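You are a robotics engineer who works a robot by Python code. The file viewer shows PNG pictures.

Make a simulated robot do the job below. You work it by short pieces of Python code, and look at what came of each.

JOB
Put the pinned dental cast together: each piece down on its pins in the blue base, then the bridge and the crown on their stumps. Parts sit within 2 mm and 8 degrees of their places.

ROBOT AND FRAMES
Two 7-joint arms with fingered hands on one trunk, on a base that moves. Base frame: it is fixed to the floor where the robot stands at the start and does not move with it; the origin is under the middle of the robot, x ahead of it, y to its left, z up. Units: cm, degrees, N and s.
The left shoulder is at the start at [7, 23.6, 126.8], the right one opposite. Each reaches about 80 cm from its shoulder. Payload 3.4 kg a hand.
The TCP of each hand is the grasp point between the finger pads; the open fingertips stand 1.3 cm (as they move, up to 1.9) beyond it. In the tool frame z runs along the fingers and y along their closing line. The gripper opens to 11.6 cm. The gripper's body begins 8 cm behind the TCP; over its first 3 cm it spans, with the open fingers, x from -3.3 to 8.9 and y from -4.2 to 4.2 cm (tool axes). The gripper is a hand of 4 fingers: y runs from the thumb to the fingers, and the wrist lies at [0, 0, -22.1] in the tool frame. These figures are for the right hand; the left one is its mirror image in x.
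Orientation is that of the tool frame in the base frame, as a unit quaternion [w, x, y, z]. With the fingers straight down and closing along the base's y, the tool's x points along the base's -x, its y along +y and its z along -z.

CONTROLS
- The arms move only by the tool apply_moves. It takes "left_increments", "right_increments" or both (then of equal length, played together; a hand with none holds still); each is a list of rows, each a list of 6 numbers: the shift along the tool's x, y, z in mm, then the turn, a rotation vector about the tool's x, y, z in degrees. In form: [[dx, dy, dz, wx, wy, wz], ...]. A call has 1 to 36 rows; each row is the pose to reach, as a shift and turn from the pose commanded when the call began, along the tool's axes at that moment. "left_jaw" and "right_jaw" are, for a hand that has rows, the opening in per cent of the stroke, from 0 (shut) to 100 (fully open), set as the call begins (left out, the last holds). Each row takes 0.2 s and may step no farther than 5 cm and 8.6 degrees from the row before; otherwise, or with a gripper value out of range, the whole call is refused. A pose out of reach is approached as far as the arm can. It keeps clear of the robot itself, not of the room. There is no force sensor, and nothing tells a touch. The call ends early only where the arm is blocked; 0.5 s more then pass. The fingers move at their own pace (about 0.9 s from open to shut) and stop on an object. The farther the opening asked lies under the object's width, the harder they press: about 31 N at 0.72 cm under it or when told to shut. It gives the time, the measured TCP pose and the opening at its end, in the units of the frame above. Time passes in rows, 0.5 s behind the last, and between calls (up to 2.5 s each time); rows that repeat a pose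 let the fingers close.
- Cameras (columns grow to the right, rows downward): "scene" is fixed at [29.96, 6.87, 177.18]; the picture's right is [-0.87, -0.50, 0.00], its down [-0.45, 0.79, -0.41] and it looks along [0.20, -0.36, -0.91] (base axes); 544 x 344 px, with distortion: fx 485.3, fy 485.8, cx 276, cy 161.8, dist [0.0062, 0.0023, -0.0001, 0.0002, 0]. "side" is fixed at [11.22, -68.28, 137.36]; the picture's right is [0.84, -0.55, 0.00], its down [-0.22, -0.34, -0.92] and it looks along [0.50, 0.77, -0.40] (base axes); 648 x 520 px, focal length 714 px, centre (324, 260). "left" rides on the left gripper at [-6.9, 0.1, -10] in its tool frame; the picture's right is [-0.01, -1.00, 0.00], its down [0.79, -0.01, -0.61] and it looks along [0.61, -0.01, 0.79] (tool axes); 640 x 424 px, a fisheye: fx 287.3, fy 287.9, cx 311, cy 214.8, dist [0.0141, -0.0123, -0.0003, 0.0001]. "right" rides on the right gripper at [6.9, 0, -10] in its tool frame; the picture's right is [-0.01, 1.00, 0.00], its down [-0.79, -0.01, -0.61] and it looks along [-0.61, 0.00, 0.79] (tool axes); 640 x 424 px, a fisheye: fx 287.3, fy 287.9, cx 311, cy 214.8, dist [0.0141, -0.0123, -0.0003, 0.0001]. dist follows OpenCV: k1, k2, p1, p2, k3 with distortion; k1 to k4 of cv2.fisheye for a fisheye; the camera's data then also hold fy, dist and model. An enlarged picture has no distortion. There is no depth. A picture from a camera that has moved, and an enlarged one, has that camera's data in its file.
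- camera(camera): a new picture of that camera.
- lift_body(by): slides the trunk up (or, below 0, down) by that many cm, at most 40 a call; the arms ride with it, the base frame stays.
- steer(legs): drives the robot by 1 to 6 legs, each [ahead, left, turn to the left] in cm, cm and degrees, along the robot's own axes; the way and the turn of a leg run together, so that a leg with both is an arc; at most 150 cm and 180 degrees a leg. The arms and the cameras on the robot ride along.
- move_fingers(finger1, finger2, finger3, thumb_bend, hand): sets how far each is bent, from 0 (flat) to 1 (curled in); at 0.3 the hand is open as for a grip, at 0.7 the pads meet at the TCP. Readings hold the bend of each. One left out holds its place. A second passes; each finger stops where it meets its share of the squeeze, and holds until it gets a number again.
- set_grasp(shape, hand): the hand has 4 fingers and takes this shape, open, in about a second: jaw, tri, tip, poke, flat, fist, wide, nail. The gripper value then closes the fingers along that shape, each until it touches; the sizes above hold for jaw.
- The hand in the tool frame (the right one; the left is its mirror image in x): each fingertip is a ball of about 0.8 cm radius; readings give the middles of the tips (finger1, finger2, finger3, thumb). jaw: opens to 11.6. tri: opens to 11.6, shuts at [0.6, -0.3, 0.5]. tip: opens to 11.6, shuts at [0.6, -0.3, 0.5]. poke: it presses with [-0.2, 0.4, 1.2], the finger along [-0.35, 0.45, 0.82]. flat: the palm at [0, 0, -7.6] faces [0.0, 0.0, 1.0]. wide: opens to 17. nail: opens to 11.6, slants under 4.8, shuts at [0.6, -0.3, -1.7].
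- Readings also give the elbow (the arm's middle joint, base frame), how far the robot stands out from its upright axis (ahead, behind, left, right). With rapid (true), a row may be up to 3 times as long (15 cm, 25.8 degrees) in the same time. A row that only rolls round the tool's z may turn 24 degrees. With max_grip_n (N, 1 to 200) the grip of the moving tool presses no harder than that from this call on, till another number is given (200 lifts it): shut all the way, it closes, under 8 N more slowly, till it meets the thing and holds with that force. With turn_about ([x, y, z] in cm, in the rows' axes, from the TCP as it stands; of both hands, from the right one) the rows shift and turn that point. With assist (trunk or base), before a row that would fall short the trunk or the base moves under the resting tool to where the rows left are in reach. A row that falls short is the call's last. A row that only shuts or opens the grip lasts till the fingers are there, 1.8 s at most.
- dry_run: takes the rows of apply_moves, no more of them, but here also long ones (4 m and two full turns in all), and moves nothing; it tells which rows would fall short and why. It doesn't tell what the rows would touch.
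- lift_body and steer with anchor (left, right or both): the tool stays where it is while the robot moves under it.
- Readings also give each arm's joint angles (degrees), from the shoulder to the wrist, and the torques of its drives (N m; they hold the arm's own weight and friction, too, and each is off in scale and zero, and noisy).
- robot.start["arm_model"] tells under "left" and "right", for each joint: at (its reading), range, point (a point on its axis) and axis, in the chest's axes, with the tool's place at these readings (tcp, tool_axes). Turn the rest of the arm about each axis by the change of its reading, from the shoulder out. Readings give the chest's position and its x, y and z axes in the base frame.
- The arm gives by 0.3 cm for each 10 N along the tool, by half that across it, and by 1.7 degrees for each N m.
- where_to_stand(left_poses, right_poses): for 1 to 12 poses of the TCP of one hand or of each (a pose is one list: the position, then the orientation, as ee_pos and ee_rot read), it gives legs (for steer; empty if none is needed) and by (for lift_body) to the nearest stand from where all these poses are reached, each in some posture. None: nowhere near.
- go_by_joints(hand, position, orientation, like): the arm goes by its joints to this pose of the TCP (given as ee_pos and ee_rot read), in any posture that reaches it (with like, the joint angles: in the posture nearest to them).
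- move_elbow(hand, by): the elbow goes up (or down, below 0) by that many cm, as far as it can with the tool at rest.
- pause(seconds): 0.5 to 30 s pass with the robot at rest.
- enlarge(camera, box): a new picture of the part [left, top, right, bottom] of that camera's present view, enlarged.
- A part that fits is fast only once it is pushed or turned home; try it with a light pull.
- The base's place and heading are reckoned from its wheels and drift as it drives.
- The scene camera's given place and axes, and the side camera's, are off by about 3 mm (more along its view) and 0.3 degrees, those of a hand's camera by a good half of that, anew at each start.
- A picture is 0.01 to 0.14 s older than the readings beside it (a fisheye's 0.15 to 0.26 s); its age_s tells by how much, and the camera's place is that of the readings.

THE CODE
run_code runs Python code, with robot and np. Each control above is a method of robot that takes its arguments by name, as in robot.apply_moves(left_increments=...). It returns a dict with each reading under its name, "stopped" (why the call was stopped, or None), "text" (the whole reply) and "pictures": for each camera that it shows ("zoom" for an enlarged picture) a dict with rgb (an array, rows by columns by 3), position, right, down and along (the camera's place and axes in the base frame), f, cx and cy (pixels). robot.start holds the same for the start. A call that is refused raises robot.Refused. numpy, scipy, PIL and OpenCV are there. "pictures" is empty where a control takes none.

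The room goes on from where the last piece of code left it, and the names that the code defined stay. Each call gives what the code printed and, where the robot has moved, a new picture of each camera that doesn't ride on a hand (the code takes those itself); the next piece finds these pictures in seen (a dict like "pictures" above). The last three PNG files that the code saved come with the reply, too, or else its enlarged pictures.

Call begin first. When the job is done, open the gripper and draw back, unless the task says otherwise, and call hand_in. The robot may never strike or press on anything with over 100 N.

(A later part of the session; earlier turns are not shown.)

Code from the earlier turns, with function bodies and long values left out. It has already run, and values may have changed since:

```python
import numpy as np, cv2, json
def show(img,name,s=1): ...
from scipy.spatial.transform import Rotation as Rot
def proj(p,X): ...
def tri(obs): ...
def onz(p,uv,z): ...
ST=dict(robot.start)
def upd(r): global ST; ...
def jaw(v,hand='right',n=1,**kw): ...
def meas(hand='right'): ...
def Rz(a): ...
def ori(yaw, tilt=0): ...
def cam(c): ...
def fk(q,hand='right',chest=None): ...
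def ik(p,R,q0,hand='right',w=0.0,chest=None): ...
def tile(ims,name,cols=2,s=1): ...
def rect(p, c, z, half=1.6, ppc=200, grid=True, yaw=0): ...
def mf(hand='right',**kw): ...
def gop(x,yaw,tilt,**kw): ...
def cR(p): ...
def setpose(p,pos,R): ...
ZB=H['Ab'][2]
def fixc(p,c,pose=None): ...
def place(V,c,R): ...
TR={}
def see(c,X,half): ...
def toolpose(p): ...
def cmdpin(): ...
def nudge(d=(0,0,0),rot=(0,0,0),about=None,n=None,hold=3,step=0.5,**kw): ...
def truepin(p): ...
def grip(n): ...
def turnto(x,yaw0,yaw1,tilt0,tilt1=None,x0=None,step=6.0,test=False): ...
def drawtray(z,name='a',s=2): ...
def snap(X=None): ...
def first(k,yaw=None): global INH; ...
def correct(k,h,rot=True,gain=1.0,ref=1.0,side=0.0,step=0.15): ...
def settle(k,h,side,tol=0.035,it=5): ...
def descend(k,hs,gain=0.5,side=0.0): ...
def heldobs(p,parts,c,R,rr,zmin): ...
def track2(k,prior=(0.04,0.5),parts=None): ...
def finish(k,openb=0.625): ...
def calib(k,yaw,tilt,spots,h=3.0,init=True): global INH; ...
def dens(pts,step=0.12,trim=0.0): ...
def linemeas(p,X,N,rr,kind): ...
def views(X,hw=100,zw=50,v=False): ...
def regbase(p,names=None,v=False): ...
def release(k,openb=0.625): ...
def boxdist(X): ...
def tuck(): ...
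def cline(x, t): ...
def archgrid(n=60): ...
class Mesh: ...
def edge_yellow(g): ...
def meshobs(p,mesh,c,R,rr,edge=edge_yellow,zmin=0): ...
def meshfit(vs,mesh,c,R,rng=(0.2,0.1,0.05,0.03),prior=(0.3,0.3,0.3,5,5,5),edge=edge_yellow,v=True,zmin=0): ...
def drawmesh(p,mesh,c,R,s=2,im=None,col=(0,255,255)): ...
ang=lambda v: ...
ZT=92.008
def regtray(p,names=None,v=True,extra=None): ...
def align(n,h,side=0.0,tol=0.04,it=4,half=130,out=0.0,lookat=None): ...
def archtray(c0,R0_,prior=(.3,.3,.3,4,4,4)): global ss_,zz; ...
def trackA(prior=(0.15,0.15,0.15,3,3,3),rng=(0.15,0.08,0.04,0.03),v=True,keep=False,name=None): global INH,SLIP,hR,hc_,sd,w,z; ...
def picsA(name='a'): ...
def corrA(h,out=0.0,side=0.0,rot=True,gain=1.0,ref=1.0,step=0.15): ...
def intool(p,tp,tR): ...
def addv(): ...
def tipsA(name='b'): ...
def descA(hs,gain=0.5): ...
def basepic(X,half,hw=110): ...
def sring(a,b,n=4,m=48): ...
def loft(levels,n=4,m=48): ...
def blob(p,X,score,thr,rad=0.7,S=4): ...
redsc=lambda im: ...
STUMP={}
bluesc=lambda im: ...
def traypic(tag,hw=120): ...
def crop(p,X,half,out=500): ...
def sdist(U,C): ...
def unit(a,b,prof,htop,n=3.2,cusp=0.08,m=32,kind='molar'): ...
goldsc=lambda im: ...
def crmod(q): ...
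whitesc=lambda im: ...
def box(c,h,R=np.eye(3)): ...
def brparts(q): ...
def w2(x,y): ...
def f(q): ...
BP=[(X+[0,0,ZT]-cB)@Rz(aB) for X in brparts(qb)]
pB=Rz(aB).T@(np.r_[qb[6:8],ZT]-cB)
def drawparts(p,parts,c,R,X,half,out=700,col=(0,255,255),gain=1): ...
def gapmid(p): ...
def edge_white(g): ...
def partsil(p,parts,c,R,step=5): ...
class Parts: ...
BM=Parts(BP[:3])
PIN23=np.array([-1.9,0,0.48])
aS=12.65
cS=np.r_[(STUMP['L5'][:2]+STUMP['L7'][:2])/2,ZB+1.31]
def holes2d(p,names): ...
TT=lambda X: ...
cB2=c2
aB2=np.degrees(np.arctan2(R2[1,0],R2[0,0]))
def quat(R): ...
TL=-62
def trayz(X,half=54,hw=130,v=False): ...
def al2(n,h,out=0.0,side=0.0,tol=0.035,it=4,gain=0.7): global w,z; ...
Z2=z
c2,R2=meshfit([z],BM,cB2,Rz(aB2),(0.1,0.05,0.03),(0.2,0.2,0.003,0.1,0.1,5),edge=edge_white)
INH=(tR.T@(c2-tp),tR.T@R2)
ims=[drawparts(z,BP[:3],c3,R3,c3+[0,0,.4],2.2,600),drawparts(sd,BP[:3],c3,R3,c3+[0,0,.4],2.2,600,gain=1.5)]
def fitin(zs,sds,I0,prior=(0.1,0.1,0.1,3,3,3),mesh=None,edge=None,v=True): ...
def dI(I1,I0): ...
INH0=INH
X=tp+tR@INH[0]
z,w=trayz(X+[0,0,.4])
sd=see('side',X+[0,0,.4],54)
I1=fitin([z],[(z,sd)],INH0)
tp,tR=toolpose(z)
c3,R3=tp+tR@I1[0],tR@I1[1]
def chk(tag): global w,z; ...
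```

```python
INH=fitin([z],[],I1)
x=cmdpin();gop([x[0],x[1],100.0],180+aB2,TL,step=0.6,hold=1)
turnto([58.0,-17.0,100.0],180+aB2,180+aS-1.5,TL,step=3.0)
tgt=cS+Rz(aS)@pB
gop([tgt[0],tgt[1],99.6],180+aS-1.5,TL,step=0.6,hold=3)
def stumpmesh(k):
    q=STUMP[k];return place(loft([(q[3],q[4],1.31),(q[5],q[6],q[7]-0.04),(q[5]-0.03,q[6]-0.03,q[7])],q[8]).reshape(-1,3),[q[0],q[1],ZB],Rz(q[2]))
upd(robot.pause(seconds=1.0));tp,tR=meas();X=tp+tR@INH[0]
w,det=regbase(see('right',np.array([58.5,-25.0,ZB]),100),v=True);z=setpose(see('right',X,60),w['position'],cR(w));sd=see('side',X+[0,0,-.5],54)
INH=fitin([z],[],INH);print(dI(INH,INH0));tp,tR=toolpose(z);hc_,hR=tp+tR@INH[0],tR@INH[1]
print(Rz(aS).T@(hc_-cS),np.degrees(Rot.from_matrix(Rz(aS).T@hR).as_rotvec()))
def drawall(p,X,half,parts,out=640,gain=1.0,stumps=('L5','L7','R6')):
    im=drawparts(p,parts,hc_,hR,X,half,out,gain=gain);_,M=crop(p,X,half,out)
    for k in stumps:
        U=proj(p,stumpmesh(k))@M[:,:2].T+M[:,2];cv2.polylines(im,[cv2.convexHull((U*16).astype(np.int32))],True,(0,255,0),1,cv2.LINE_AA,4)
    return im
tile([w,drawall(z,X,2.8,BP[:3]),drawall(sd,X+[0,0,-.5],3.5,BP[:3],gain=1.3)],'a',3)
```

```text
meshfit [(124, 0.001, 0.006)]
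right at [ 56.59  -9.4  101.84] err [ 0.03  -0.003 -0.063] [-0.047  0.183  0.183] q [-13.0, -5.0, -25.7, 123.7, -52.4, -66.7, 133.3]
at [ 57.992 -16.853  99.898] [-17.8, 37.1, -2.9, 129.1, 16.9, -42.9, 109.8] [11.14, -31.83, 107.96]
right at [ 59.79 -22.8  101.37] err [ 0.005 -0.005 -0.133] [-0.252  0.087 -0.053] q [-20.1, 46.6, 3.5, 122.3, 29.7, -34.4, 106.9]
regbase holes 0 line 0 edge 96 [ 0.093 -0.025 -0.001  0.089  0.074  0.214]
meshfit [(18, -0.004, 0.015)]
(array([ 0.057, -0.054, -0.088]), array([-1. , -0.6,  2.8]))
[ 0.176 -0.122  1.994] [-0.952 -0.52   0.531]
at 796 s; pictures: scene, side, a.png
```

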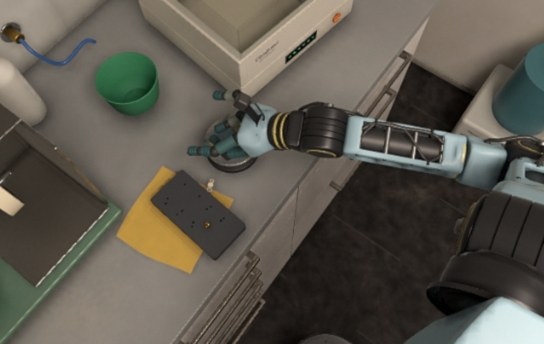

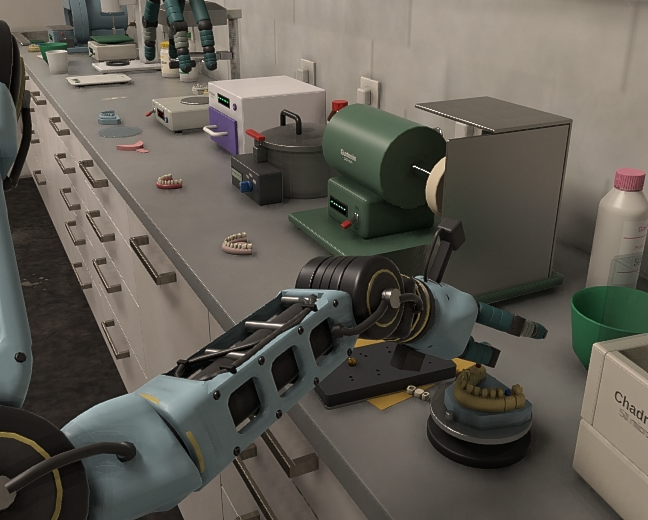

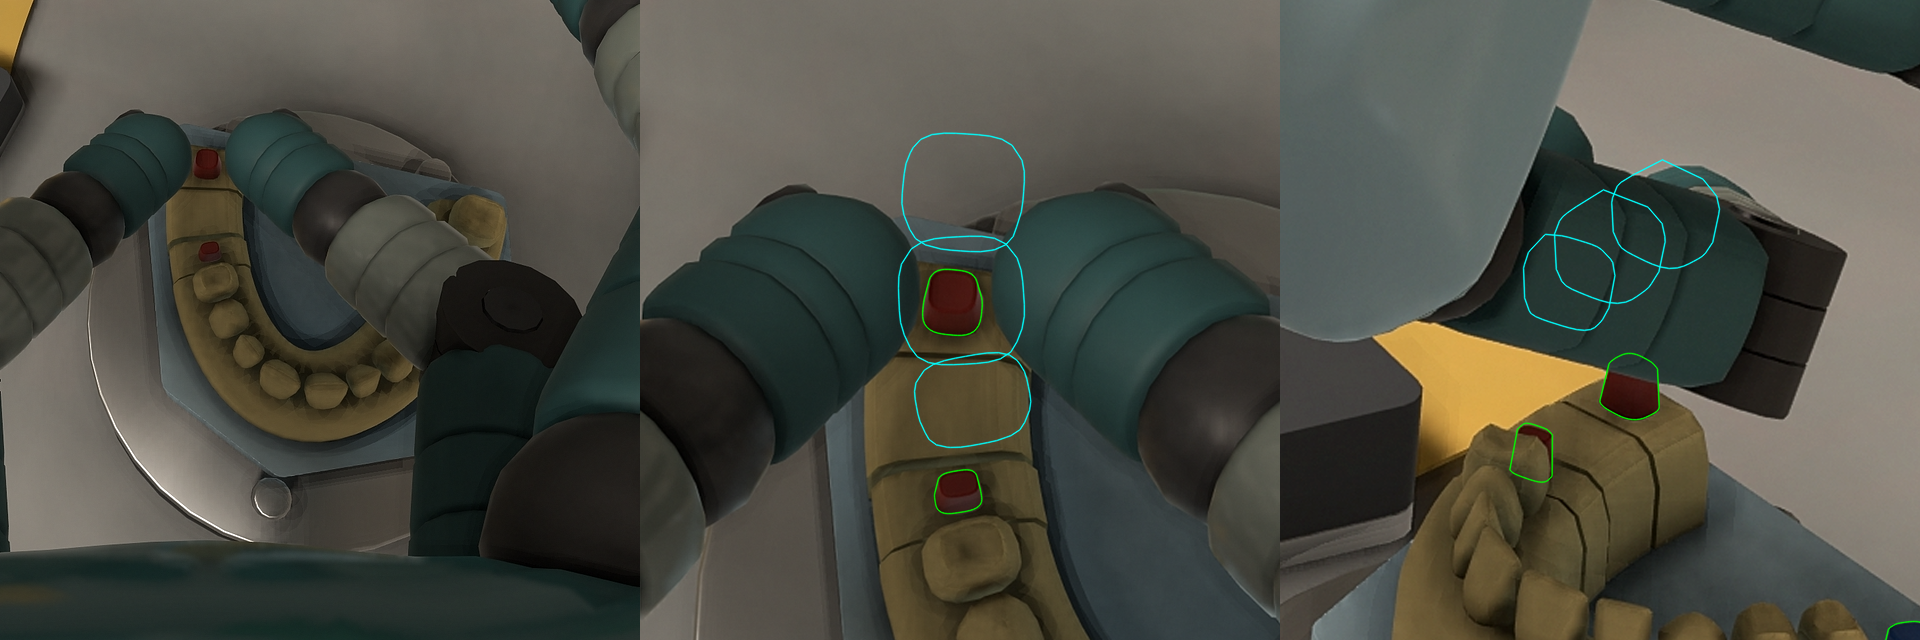

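```python
print(ST['right_fingertips'],gapmid(z))
s1=fixc(cam('side'),'side');s2=fixc(cam('scene'),'scene')
X=tri([(s1,(417,393)),(s2,(210,184))]) if True else None
print(X)
```

```text
[[1.93, 5.66, 0.47], [-1.86, 1.14, 0.51], [-1.9, -1.12, 0.46], [1.89, -5.74, 0.5]] (np.float64(-0.2650000000000414), np.float64(0.3399999999999457), np.float64(0.03749999999995213))
(array([ 57.727, -16.572,  90.725]), [0.212, 0.212])
at 796 s; pictures: none, as the robot has not moved
```

```python
XB=np.array([57.7,-16.6,90.7])
gop([57.0,-17.0,101.5],180+aS-1.5,TL,step=1.0,hold=3);upd(robot.pause(seconds=0.8))
mf(finger2=0.5,finger3=0.5)
za=see('right',XB,54);wa=see('right',XB,130);sa=see('side',XB,54);sc=see('scene',XB,46)
tile([wa,za,sa,sc],'a',2)
```

```text
right at [ 57.48 -16.88 103.35] err [ 0.025  0.005 -0.053] [-0.252  0.087 -0.053] q [-19.9, 38.2, -0.9, 132.8, 17.4, -44.7, 110.8]
{'finger2': 0.5, 'finger3': 0.5} w 9.93 [[1.93, 5.66, 0.47], [-1.85, 1.45, 0.48], [-1.95, -1.49, 0.47], [1.89, -5.74, 0.5]] [0.36, 0.66, 0.66, 0.36]
at 800 s; pictures: scene, side, a.png
```

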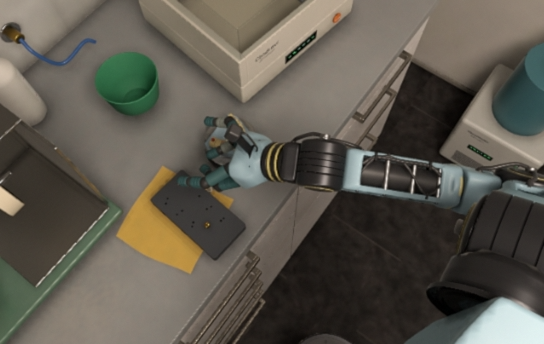

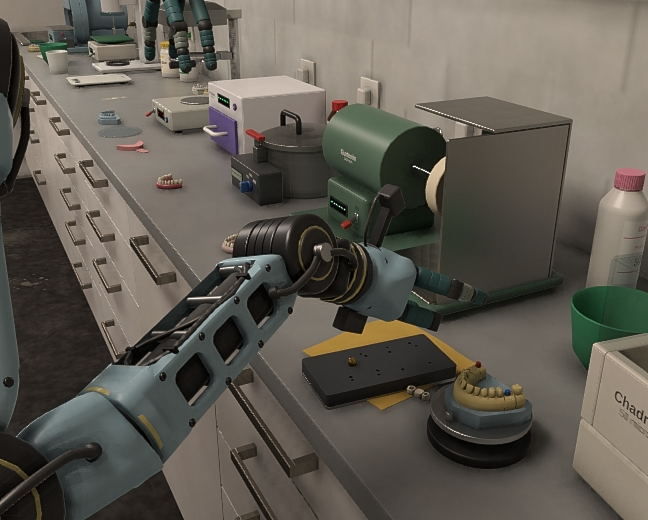

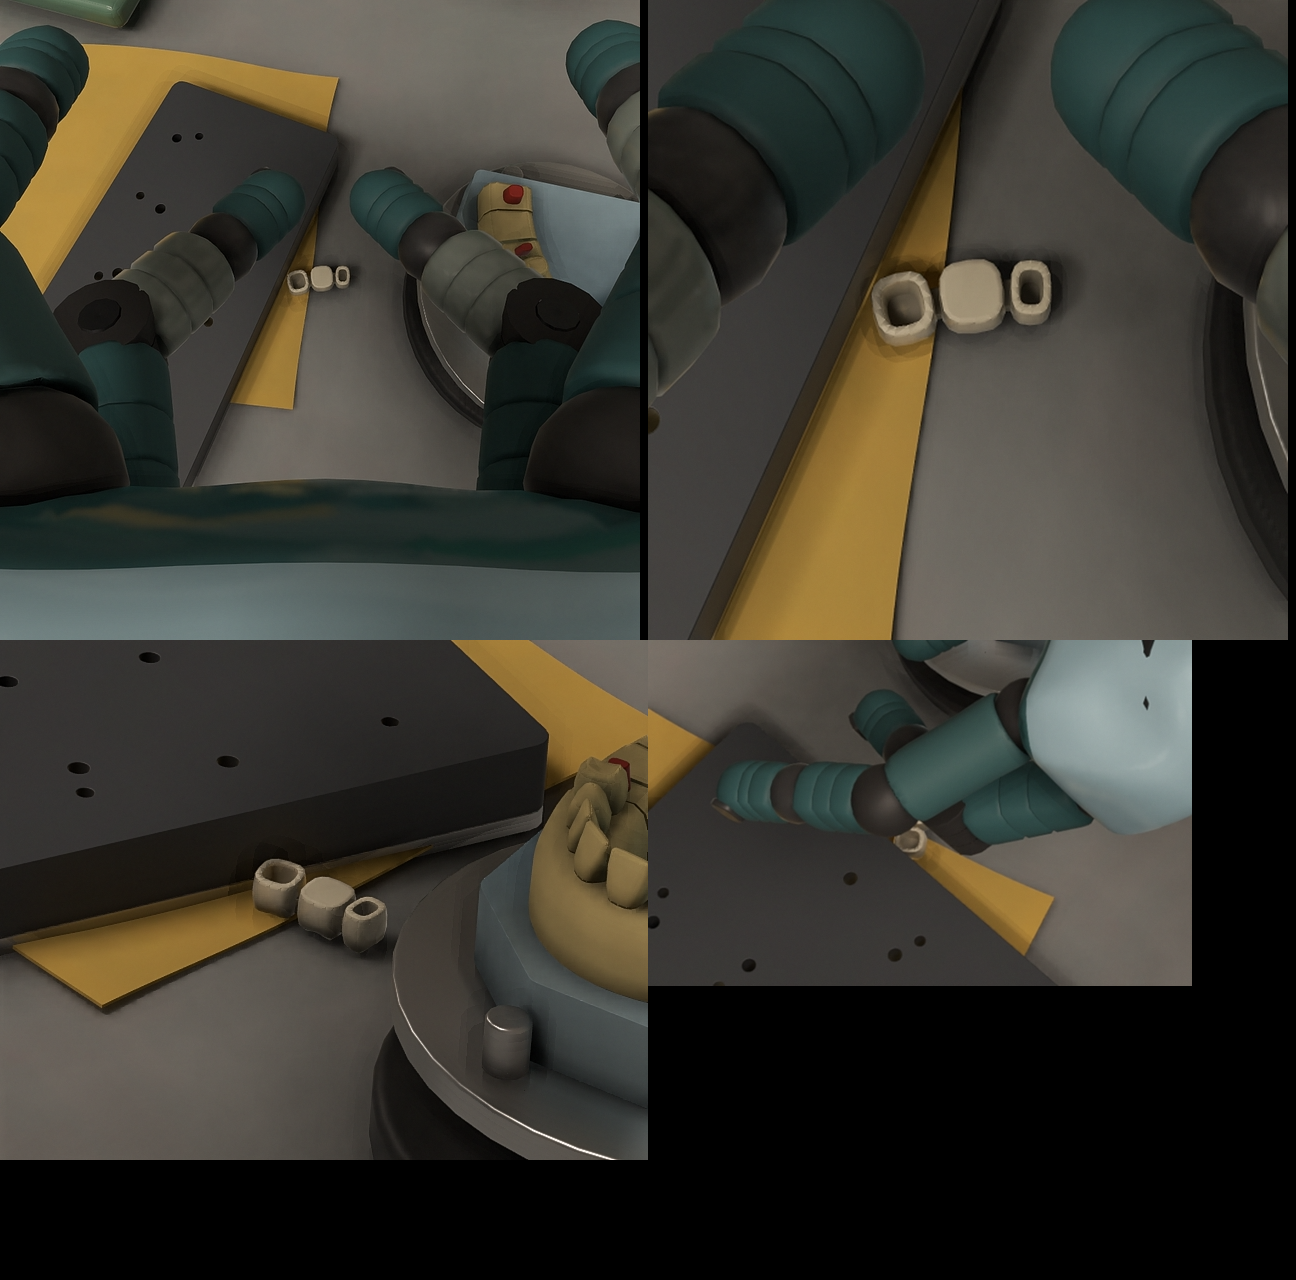

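```python
def Rx(a): return Rot.from_rotvec([np.radians(a),0,0]).as_matrix()
wa=regtray(wa);za=setpose(za,wa['position'],cR(wa))
m_=tri([(za,(903-648,300)),(sa,(279,871-640+0))]);p_=tri([(za,(1031-648,285)),(sa,(365,908-640))]);print(m_,p_)
ci=(m_[0]+p_[0])/2;d=m_[0]-p_[0];ai=np.degrees(np.arctan2(d[1],d[0]))
ci,Ri=meshfit([za,sa],BM,ci,Rz(ai)@Rx(180),(0.15,0.08,0.04,0.03),(0.3,0.3,0.3,5,5,5),edge=edge_white)
print(ci,np.degrees(Rot.from_matrix((Rz(ai)@Rx(180)).T@Ri).as_rotvec()),ai,'lowest',[place(X,ci,Ri)[:,2].min().round(2) for X in BP[:3]])
sw=see('side',np.array([56,-17,91.]),120)
tile([drawparts(za,BP[:3],ci,Ri,ci,2.5,640),drawparts(sa,BP[:3],ci,Ri,ci,2.5,640),rect(wa,(57,-17),ZT,8,40,grid=False),sw],'a',2)
print('tray corners',[onz(sa,u,ZT) for u in((0,868-640),(545,757-640))],'paper',onz(sa,(103,1005-640),90.1),'counter edge',[onz(s1,u,90.0) for u in((300,405),(395,515),(230,322))])
print('disc',[onz(sa,u,93.6) for u in((393,968-640),(440,880-640),(430,1055-640),(560,1135-640))])
```

```text
regtray 4 0.041 [-0.014  0.039 -0.01   0.02  -0.022  0.098]
(array([ 57.43 , -15.644,  90.944]), [0.017, 0.017]) (array([ 58.029, -17.457,  90.906]), [0.003, 0.003])
meshfit [(191, 0.008, 0.009), (152, 0.004, 0.012)]
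[ 57.694 -16.562  90.925] [-4.878  0.04  -0.211] 108.30763617180232 lowest [np.float64(90.02), np.float64(90.0), np.float64(90.03)]
tray corners [array([ 52.001, -13.896,  92.008]), array([ 63.292, -16.611,  92.008])] paper [ 52.661 -16.331  90.1  ] counter edge [array([ 45.556, -10.388,  90.   ]), array([ 43.924, -29.738,  90.   ]), array([47.616, 11.61 , 90.   ])]
disc [array([ 54.507, -22.085,  93.6  ]), array([ 57.022, -20.469,  93.6  ]), array([ 53.365, -24.358,  93.6  ]), array([ 53.706, -27.192,  93.6  ])]
at 800 s; pictures: a.png
```

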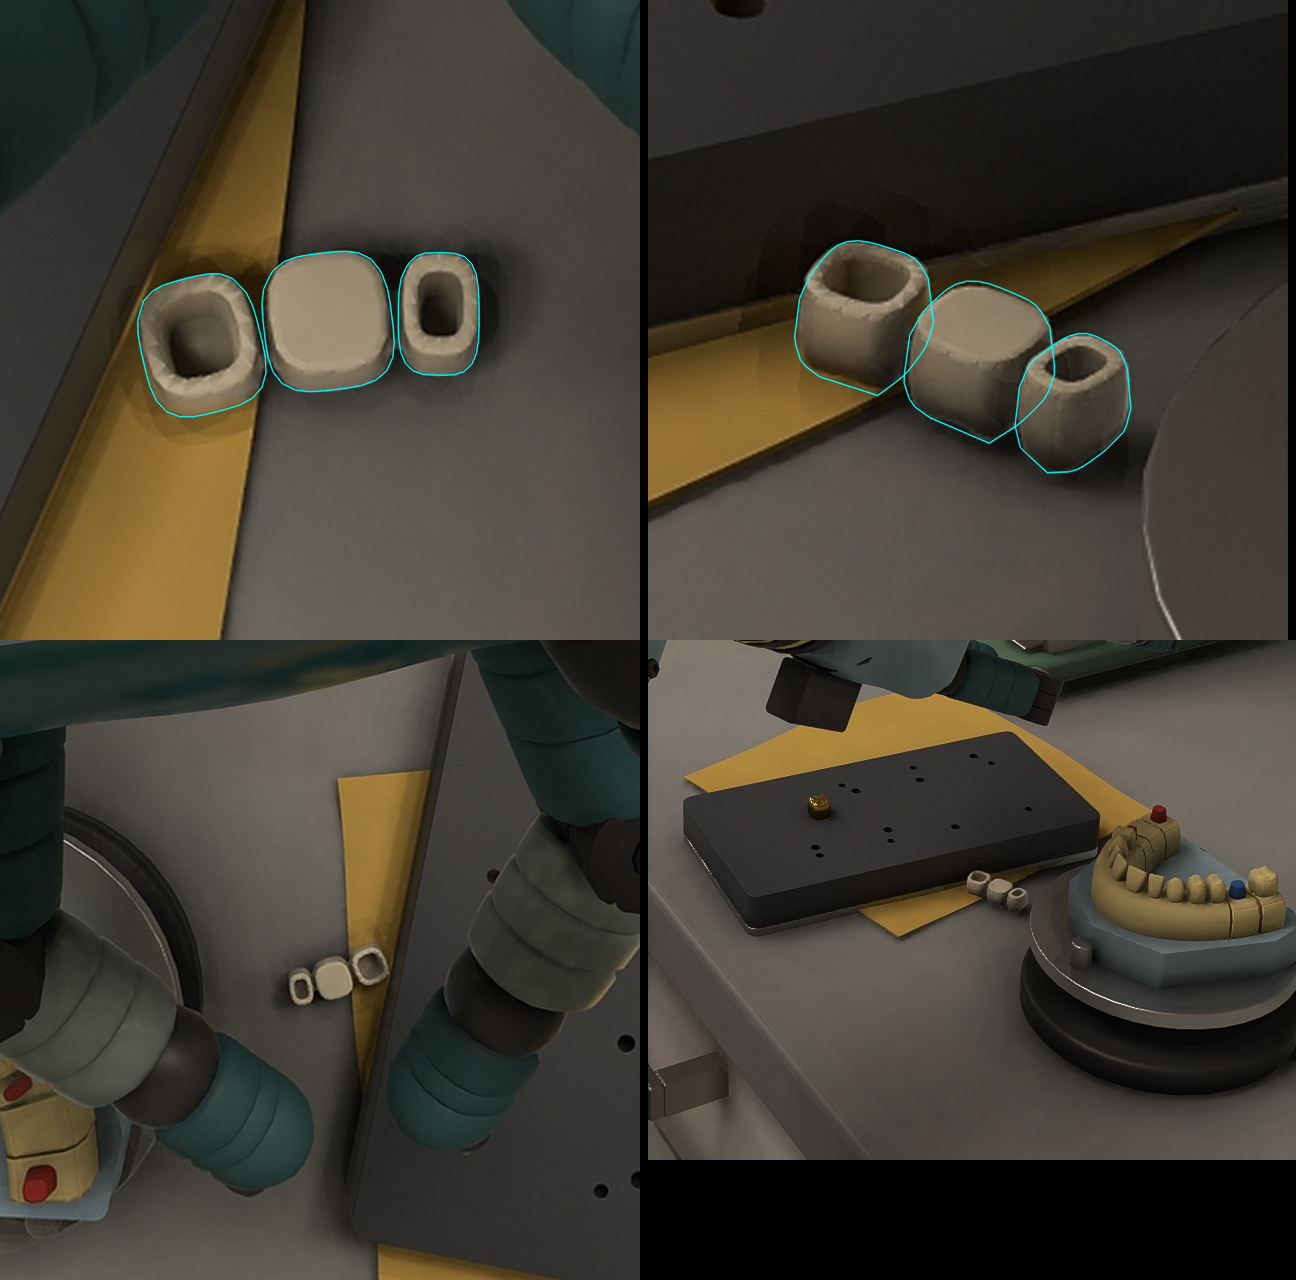

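```python
pm=place(np.array([[-0.9525,0,0.]]),ci,Ri)[0];print(pm,ST['chest position'])
poses=[('pick',np.r_[pm[:2],91.05],-80,-12),('up',np.r_[pm[:2],95],-80,-12),('put',[59,-12,93.05],-90,-12),('e2e',[59,-11,93.05],185,8),('e2e mid',[59,-11,93.5],185,-30),('flat',[59,-11,92.85],185,-62),('flat-35',[59,-11,92.85],150,-62),('final',[58,-10,92.85],180+60,-62),('seat',cS+[0,0,.85],192,-62)]
for dz in(0,7,12):
    print('trunk',dz);q=np.array([-10,40,-20,110,20,-90,30.])
    for nm,x,yaw,tl in poses:
        R=ori(yaw,tl);q,e,m=ik(np.array(x)-R@PIN23-[0,0,dz],R,q,w=0.1);print('  ',nm,q.round(),round(e,2),round(m),'elbow',(fk(q,'right',None)[2][3]+[0,0,dz]).round())
```

```text
[ 57.996 -17.465  90.924] [8.27, 8.0, 129.77]
trunk 0
   pick [ 60.  50. -76.  84.  83. -74.  21.] 0.0 41 elbow [ 32. -35. 120.]
   up [ 67.  52. -80.  88.  87. -76.  24.] 0.0 39 elbow [ 33. -35. 123.]
   put [ 65.  44. -80.  86.  82. -73.  39.] 0.0 42 elbow [ 35. -33. 121.]
   e2e [ 73.  30. -90.  67.  84. -84. 122.] 0.0 31 elbow [ 39. -27. 123.]
   e2e mid [ 14.  25. -24. 110.  17. -83. 115.] 0.0 32 elbow [ 24. -26. 106.]
   flat [-15.  13. -12. 117.  -8. -39. 109.] 0.0 27 elbow [ 11. -21. 103.]
   flat-35 [ -5.   0. -26. 106. -54. -66. 152.] 0.0 20 elbow [ 15. -14. 102.]
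   final [  1.  34.  -8.  96.  88. -56.  23.] 0.0 48 elbow [ 18. -30. 107.]
   seat [-17.  24.  10. 118.  39. -42.  77.] 0.0 26 elbow [ 11. -27. 105.]
trunk 7
   pick [ 50.  43. -71.  74.  77. -70.  16.] 0.0 45 elbow [ 32. -32. 123.]
   up [ 56.  47. -75.  80.  81. -71.  19.] 0.0 44 elbow [ 32. -34. 126.]
   put [ 55.  39. -75.  77.  75. -69.  34.] 0.0 46 elbow [ 34. -30. 124.]
   e2e [ 62.  24. -82.  55.  75. -80. 117.] 0.0 35 elbow [ 38. -24. 125.]
   e2e mid [  8.  19. -22. 100.  11. -72. 110.] 0.0 42 elbow [ 21. -23. 111.]
   flat [-15.   9. -11. 103. -11. -26. 109.] 0.0 32 elbow [ 11. -19. 110.]
   flat-35 [ -6.  -1. -24.  92. -61. -57. 164.] 0.0 8 elbow [ 15. -14. 109.]
   final [  58.   56. -106.   82.   14.   25.  135.] 0.0 37 elbow [ 29. -37. 127.]
   seat [-18.  29.   2. 107.  40. -27.  77.] 0.0 37 elbow [ 11. -29. 113.]
trunk 12
   pick [ 44.  37. -66.  64.  73. -67.  10.] 0.0 48 elbow [ 32. -30. 126.]
   up [ 49.  42. -71.  72.  77. -68.  15.] 0.0 47 elbow [ 32. -32. 128.]
   put [ 48.  33. -71.  67.  71. -66.  29.] 0.0 49 elbow [ 34. -28. 126.]
   e2e [ 56.  16. -75.  41.  67. -76. 110.] 0.0 39 elbow [ 38. -20. 127.]
   e2e mid [  7.  17. -22.  92.   9. -63. 109.] 0.0 40 elbow [ 21. -22. 116.]
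   flat [-13.   5.  -9.  91. -12. -16. 106.] 0.0 28 elbow [ 11. -17. 115.]
   flat-35 [ -5.  -7. -18.  80. -72. -48. 172.] 0.0 0 elbow [ 15. -11. 115.]
   final [  49.   48. -100.   69.   13.   30.  132.] 0.0 40 elbow [ 30. -34. 128.]
   seat [-15.  31.  -5.  97.  42. -16.  76.] 0.0 47 elbow [ 12. -30. 118.]
at 800 s; pictures: none, as the robot has not moved
```

```python
def tuck1(j=34,b=0.6):
    upd(robot.set_grasp(shape='nail',hand='right'));jaw(j,n=4,max_grip_n=200)
    for bb in(0.3,0.3,0.3,0.55,b): upd(robot.move_fingers(hand='right',finger2=bb,finger3=bb))
    grip(20);print(ST['right_fingertips'])
nudge((0,1.5,1.0),step=0.8)
tuck1()
turnto([57.5,-15.5,101.5],180+aS-1.5,280,TL,-12,test=True)
turnto([57.5,-15.5,101.5],180+aS-1.5,280,TL,-12,step=5)
gop(np.r_[pm[:2],95.0],280,-12,step=0.8,hold=3);upd(robot.pause(seconds=1))
w=regtray(see('right',np.array([57.5,-13.5,91.5]),130));z=setpose(see('right',ci,70),w['position'],cR(w));print(truepin(z)-pm)
tile([w,drawparts(z,BP[:3],ci,Ri,ci,3,640)],'a')
```

```text
[[1.95, 2.61, -1.64], [-1.89, 2.3, 0.47], [-1.93, -2.42, 0.47], [1.86, -2.59, -1.63]]
every row is in reach
right fingertips at the last pose, as now bent (base frame): [[59.5, -11.9, 104.2], [59.8, -15.1, 101.4], [55.3, -15.9, 101.4], [54.4, -12.8, 104.2]]
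at [ 57.548 -15.549 101.447] [47.3, 44.1, -42.3, 95.7, 72.1, -100.4, 27.4] [31.71, -33.6, 116.98]
right at [ 57.71 -15.85  95.81] err [ 0.044 -0.113 -0.055] [ 0.067 -0.069  0.026] q [42.0, 44.3, -44.0, 89.5, 68.7, -92.5, 20.5]
regtray 10 0.059 [-0.03   0.086 -0.048 -0.028  0.175  0.001]
[ 0.015 -0.026  3.981]
at 819 s; pictures: scene, side, a.png
```

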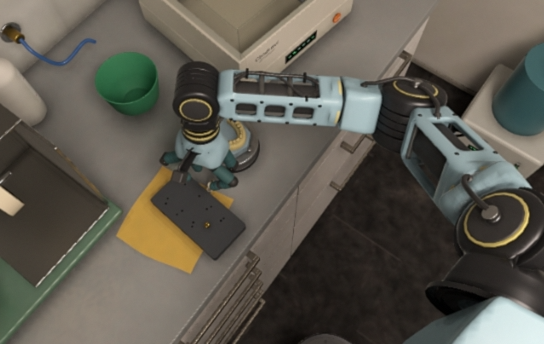

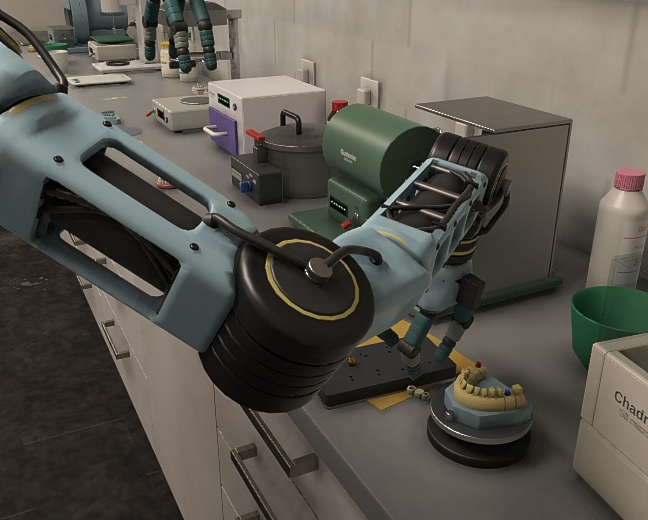

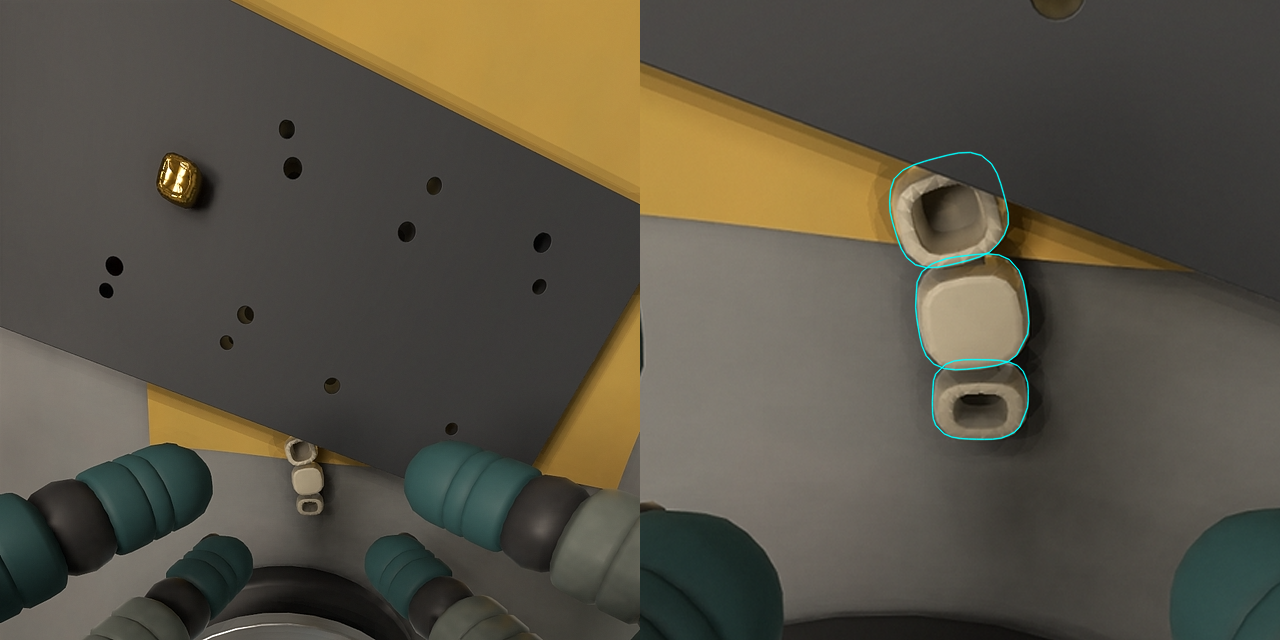

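```python
mf(finger2=0.645,finger3=0.645)
pm2=place(np.array([[-0.9525,0,0.15]]),ci,Ri)[0]
TR['pm']=(np.r_[pm2[:2],90.0],100.0)
def trayz(X,half=54,hw=130,v=False):
    w=regtray(see('right',np.array([57.0,-10.5,ZT])*0.6+0.4*np.array(X),hw),v=v);return setpose(see('right',X,half),w['position'],cR(w)),w
al2('pm',2.4,it=2);al2('pm',1.3,it=3);d=al2('pm',1.06,it=4)
sd=see('side',ci,54)
tile([drawparts(z,BP[:3],ci,Ri,pm,2.6,640),crop(sd,pm,4,640)[0]],'a')
```

```text
{'finger2': 0.645, 'finger3': 0.645} w 3.71 [[1.95, 2.61, -1.64], [-2.0, 1.69, 0.43], [-1.93, -1.73, 0.51], [1.86, -2.59, -1.63]] [0.6, 0.64, 0.64, 0.48]
pinch in part frame [-0.028  0.003  4.903] read h 4.95 cmd 5.0 tq [10.68, 3.35, 4.69, 2.44, 0.17, 0.04, -0.04]
pinch in part frame [ 0.037 -0.01   2.376] read h 2.43 cmd 2.5 tq [10.67, 3.4, 4.5, 2.56, 0.17, 0.02, -0.03]
pinch in part frame [ 0.037 -0.01   2.376] read h 2.43 cmd 2.5 tq [10.71, 3.34, 4.53, 2.6, 0.19, 0.04, -0.04]
pinch in part frame [-0.058 -0.038  1.346] read h 1.34 cmd 1.42 tq [10.65, 3.47, 4.44, 2.59, 0.16, 0.02, -0.01]
pinch in part frame [-0.017 -0.022  1.271] read h 1.27 cmd 1.39 tq [10.64, 3.41, 4.45, 2.6, 0.17, 0.02, -0.04]
pinch in part frame [-0.018 -0.022  1.269] read h 1.27 cmd 1.39 tq [10.66, 3.39, 4.45, 2.64, 0.16, 0.02, -0.03]
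pinch in part frame [0.031 0.067 1.098] read h 1.22 cmd 1.18 tq [10.47, 3.48, 4.4, 2.58, 0.17, 0.02, -0.04]
pinch in part frame [-0.026  0.053  1.037] read h 1.16 cmd 1.15 tq [10.63, 3.45, 4.49, 2.57, 0.16, 0.02, -0.03]
pinch in part frame [ 0.045 -0.025  1.073] read h 1.15 cmd 1.17 tq [10.62, 3.39, 4.47, 2.61, 0.16, -0.01, -0.04]
at 834 s; pictures: scene, side, a.png
```

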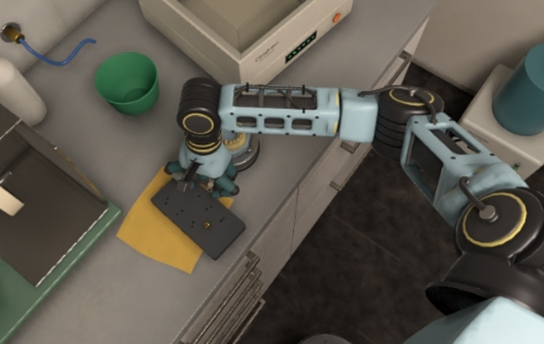

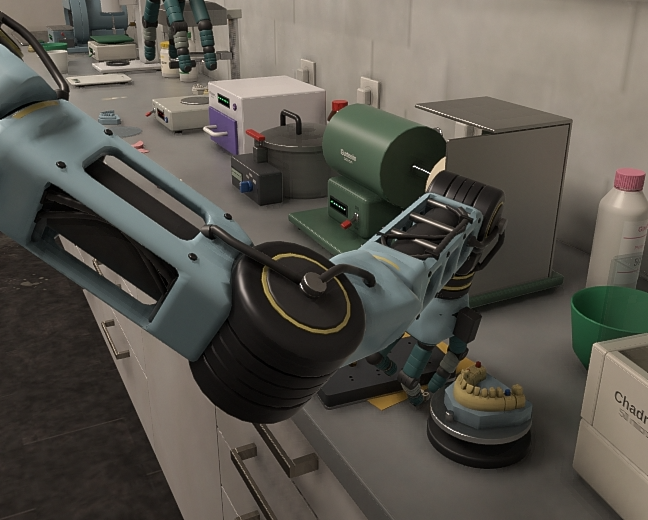

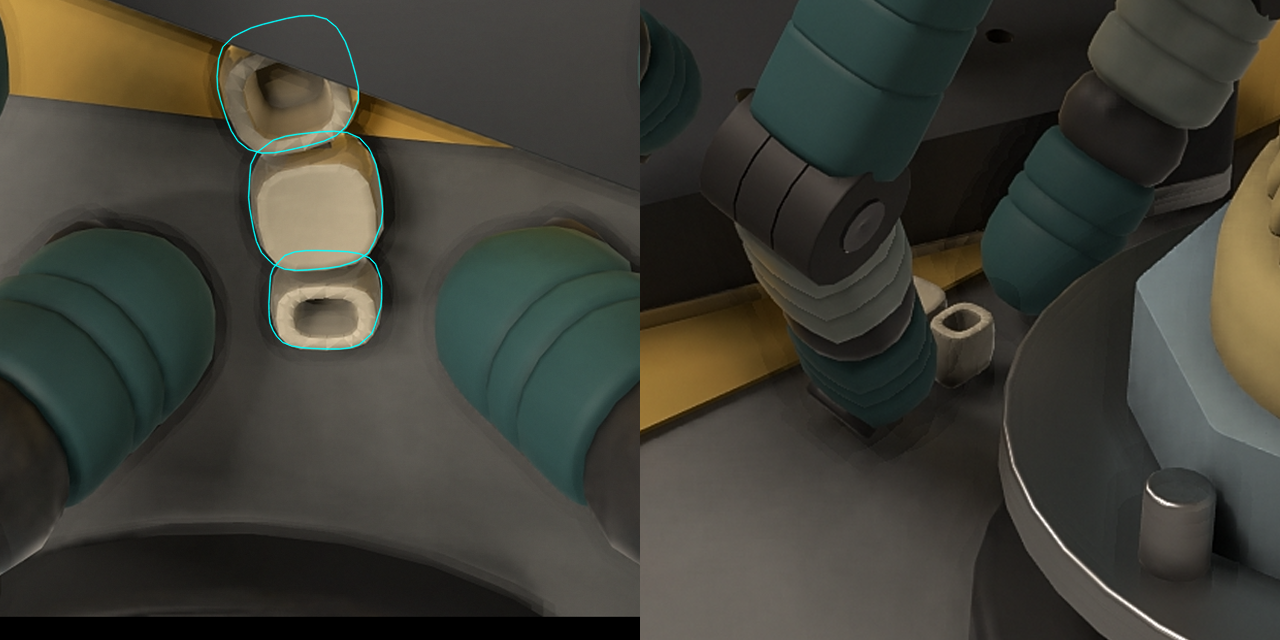

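```python
for i in range(3):
    nudge((0,0,-0.07));d=al2('pm',0,it=1)
    if ST['right_joint torques'][0]<10.3: break
for b in(0.662,0.675,0.69):
    upd(robot.move_fingers(hand='right',finger2=b,finger3=b))
d=al2('pm',0,it=1);print(ST['right_fingertips'][1:3],gapmid(z));Z2=z
tp,tR=toolpose(z);c2,R2=meshfit([z],BM,ci,Ri,(0.1,0.05,0.03),(0.1,0.1,0.03,4,2,5),edge=edge_white);INH=(tR.T@(c2-tp),tR.T@R2);INH0=INH
ims=[drawparts(z,BP[:3],c2,R2,c2,2.4,600)]
nudge((0,-0.15,0.35),step=0.1);d=al2('pm',0,it=1);print(ST['right_fingertips'][1:3],gapmid(z));sd=see('side',ci,54)
tp,tR=toolpose(z);c3,R3=tp+tR@INH[0],tR@INH[1]
ims+=[drawparts(z,BP[:3],c3,R3,c3,2.4,600),drawparts(sd,BP[:3],c3,R3,c3,2.4,600)];tile(ims,'a',3)
```

```text
pinch in part frame [ 0.047 -0.025  0.986] read h 0.97 cmd 1.1 tq [10.27, 3.52, 4.31, 2.62, 0.17, 0.0, -0.04]
pinch in part frame [ 0.045 -0.013  1.024] read h 1.01 cmd 1.1 tq [10.09, 3.34, 4.09, 2.37, 0.12, 0.0, -0.04]
[[-1.9, 0.98, 0.56], [-1.88, -1.02, 0.43]] (np.float64(-0.16000000000004366), np.float64(0.20999999999994845), np.float64(0.024999999999952394))
meshfit [(55, -0.001, 0.004)]
pinch in part frame [-0.086 -0.046  1.337] read h 1.42 cmd 1.45 tq [10.47, 3.28, 4.41, 2.58, 0.17, 0.03, -0.05]
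[[-1.95, 0.9, 0.35], [-1.88, -1.02, 0.43]] (np.float64(-0.22000000000004238), np.float64(0.1699999999999493), np.float64(-0.02500000000004654))
at 843 s; pictures: scene, side, a.png
```

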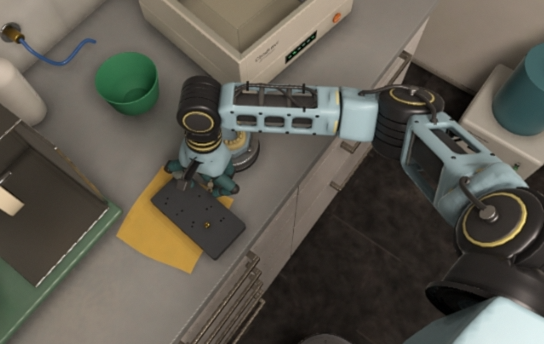

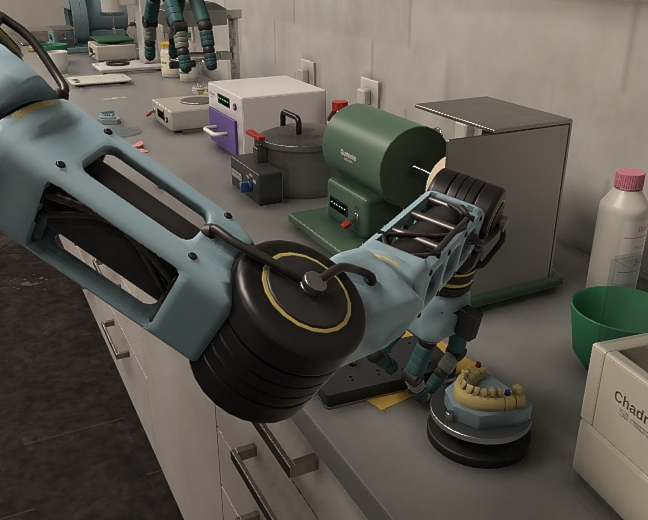

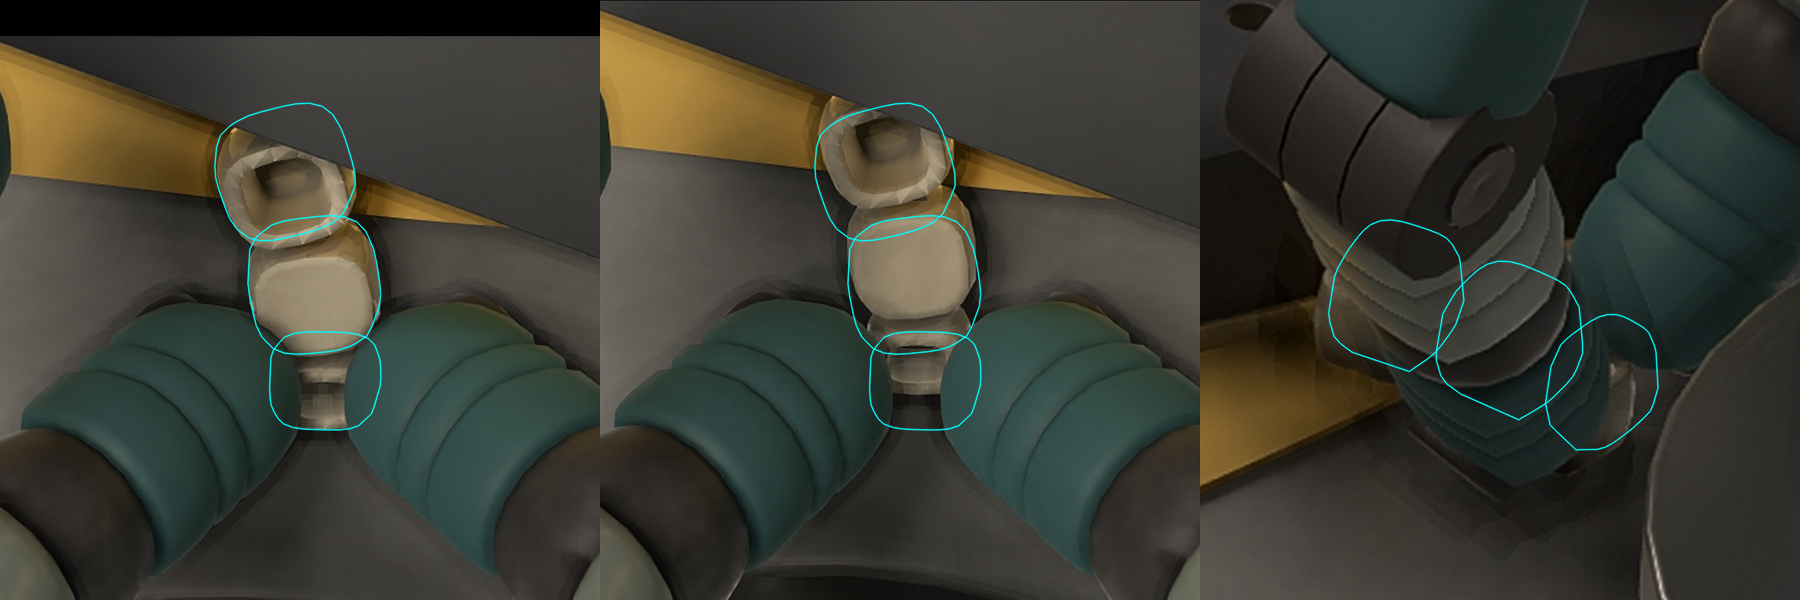

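```python
for b in(0.66,0.65): upd(robot.move_fingers(hand='right',finger2=b,finger3=b))
print(ST['right_fingertips'][1:3])
upd(robot.pause(seconds=0.5));z,w=trayz(ci,54)
ci,Ri=meshfit([z],BM,ci,Ri,(0.15,0.08,0.04),(0.2,0.2,0.01,3,1,5),edge=edge_white);pm2=place(np.array([[-0.9525,0,0.15]]),ci,Ri)[0];print(ci,pm2)
TR['pm']=(np.r_[pm2[:2],90.0],100.0)
d=al2('pm',1.06,it=4)
for b in(0.665,0.679): upd(robot.move_fingers(hand='right',finger2=b,finger3=b))
d=al2('pm',0,it=1);print(gapmid(z));tp,tR=toolpose(z);c2,R2=meshfit([z],BM,ci,Ri,(0.1,0.05,0.03),(0.1,0.1,0.03,4,2,5),edge=edge_white);INH=(tR.T@(c2-tp),tR.T@R2)
ims=[drawparts(z,BP[:3],c2,R2,c2,2.4,600)]
nudge((-0.1,-0.6,0),step=0.1);d=al2('pm',0,it=1);tp,tR=toolpose(z);c3,R3=tp+tR@INH[0],tR@INH[1];ims+=[drawparts(z,BP[:3],c3,R3,c3,2.4,600)]
tile(ims,'a',2)
```

```text
[[-1.86, 1.51, 0.56], [-1.99, -1.47, 0.41]]
meshfit [(107, 0.003, 0.006)]
[ 57.722 -16.513  90.924] [ 58.017 -17.423  90.8  ]
pinch in part frame [-0.118 -0.029  1.321] read h 1.41 cmd 1.45 tq [10.58, 3.31, 4.42, 2.58, 0.15, 0.02, -0.04]
pinch in part frame [0.016 0.023 1.059] read h 1.02 cmd 1.19 tq [10.62, 3.42, 4.43, 2.59, 0.17, 0.02, -0.04]
pinch in part frame [0.016 0.024 1.059] read h 1.02 cmd 1.19 tq [10.64, 3.41, 4.45, 2.6, 0.18, 0.05, -0.04]
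(np.float64(-0.4500000000000375), np.float64(0.4849999999999426), np.float64(0.017499999999952554))
meshfit [(103, 0.002, 0.005)]
pinch in part frame [-0.626  0.225  1.096] read h 1.06 cmd 1.19 tq [10.58, 3.45, 4.47, 2.58, 0.17, 0.02, -0.04]
at 853 s; pictures: scene, side, a.png
```

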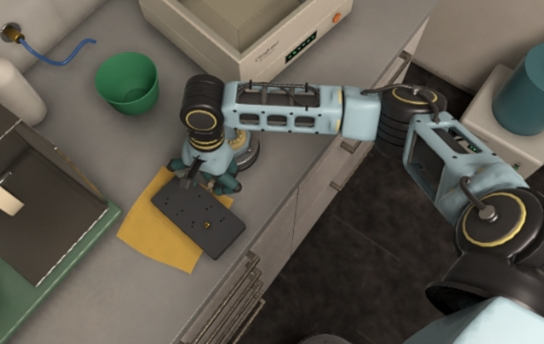

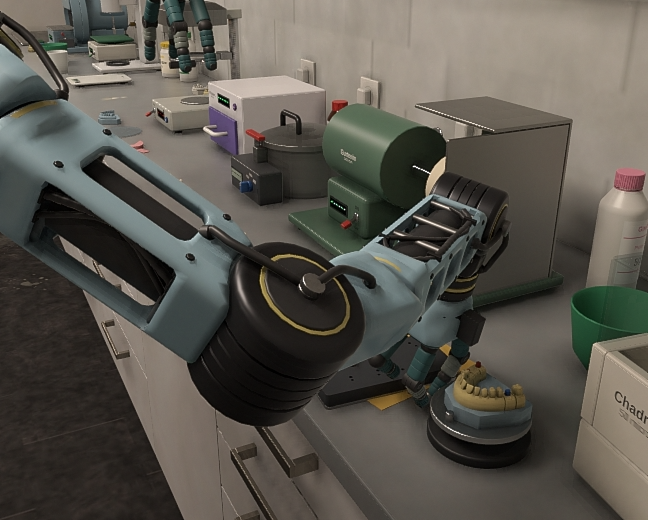

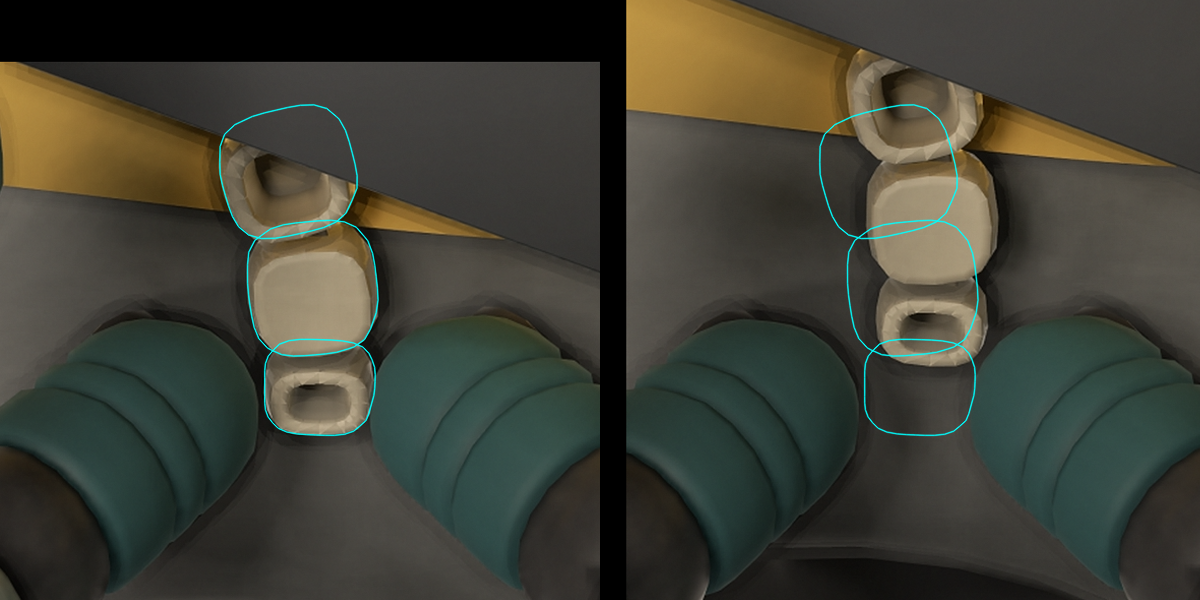

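```python
print(ST['right_fingertips'][1:3],ST['right_bend'],gapmid(z))
d=al2('pm',1.04,it=3)
for b in(0.686,):
    upd(robot.move_fingers(hand='right',finger2=b,finger3=b));d=al2('pm',0,it=1);print(gapmid(z),ST['right_fingertips'][1:3])
tp,tR=toolpose(z);c2,R2=meshfit([z],BM,ci,Ri,(0.1,0.05,0.03),(0.1,0.1,0.03,4,2,5),edge=edge_white);INH=(tR.T@(c2-tp),tR.T@R2)
ims=[drawparts(z,BP[:3],c2,R2,c2,2.4,600)]
nudge((-0.07,-0.4,0),step=0.1);d=al2('pm',0,it=1);print(gapmid(z));tp,tR=toolpose(z);c3,R3=tp+tR@INH[0],tR@INH[1];ims+=[drawparts(z,BP[:3],c3,R3,c3,2.4,600)]
tile(ims,'a',2)
```

```text
[[-1.9, 1.22, 0.43], [-1.89, -1.17, 0.43]] [0.6, 0.67, 0.67, 0.48] (np.float64(-0.4450000000000376), np.float64(0.4849999999999426), np.float64(0.0199999999999525))
pinch in part frame [-0.626  0.227  1.095] read h 1.06 cmd 1.19 tq [10.52, 3.55, 4.47, 2.56, 0.17, 0.02, -0.04]
pinch in part frame [0.019 0.028 1.013] read h 1.07 cmd 1.13 tq [10.64, 3.37, 4.45, 2.59, 0.16, 0.02, -0.04]
pinch in part frame [0.02  0.028 1.014] read h 1.08 cmd 1.13 tq [10.6, 3.36, 4.46, 2.67, 0.17, 0.04, -0.04]
(np.float64(-0.3400000000000398), np.float64(0.3849999999999447), np.float64(0.022499999999952447)) [[-1.89, 1.15, 0.46], [-1.91, -1.18, 0.51]]
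meshfit [(82, 0.001, 0.004)]
pinch in part frame [-0.311  0.143  1.039] read h 1.15 cmd 1.13 tq [10.45, 3.54, 4.41, 2.61, 0.17, 0.04, -0.04]
(np.float64(-0.18500000000004313), np.float64(0.4599999999999431), np.float64(0.13749999999995))
at 863 s; pictures: scene, side, a.png
```

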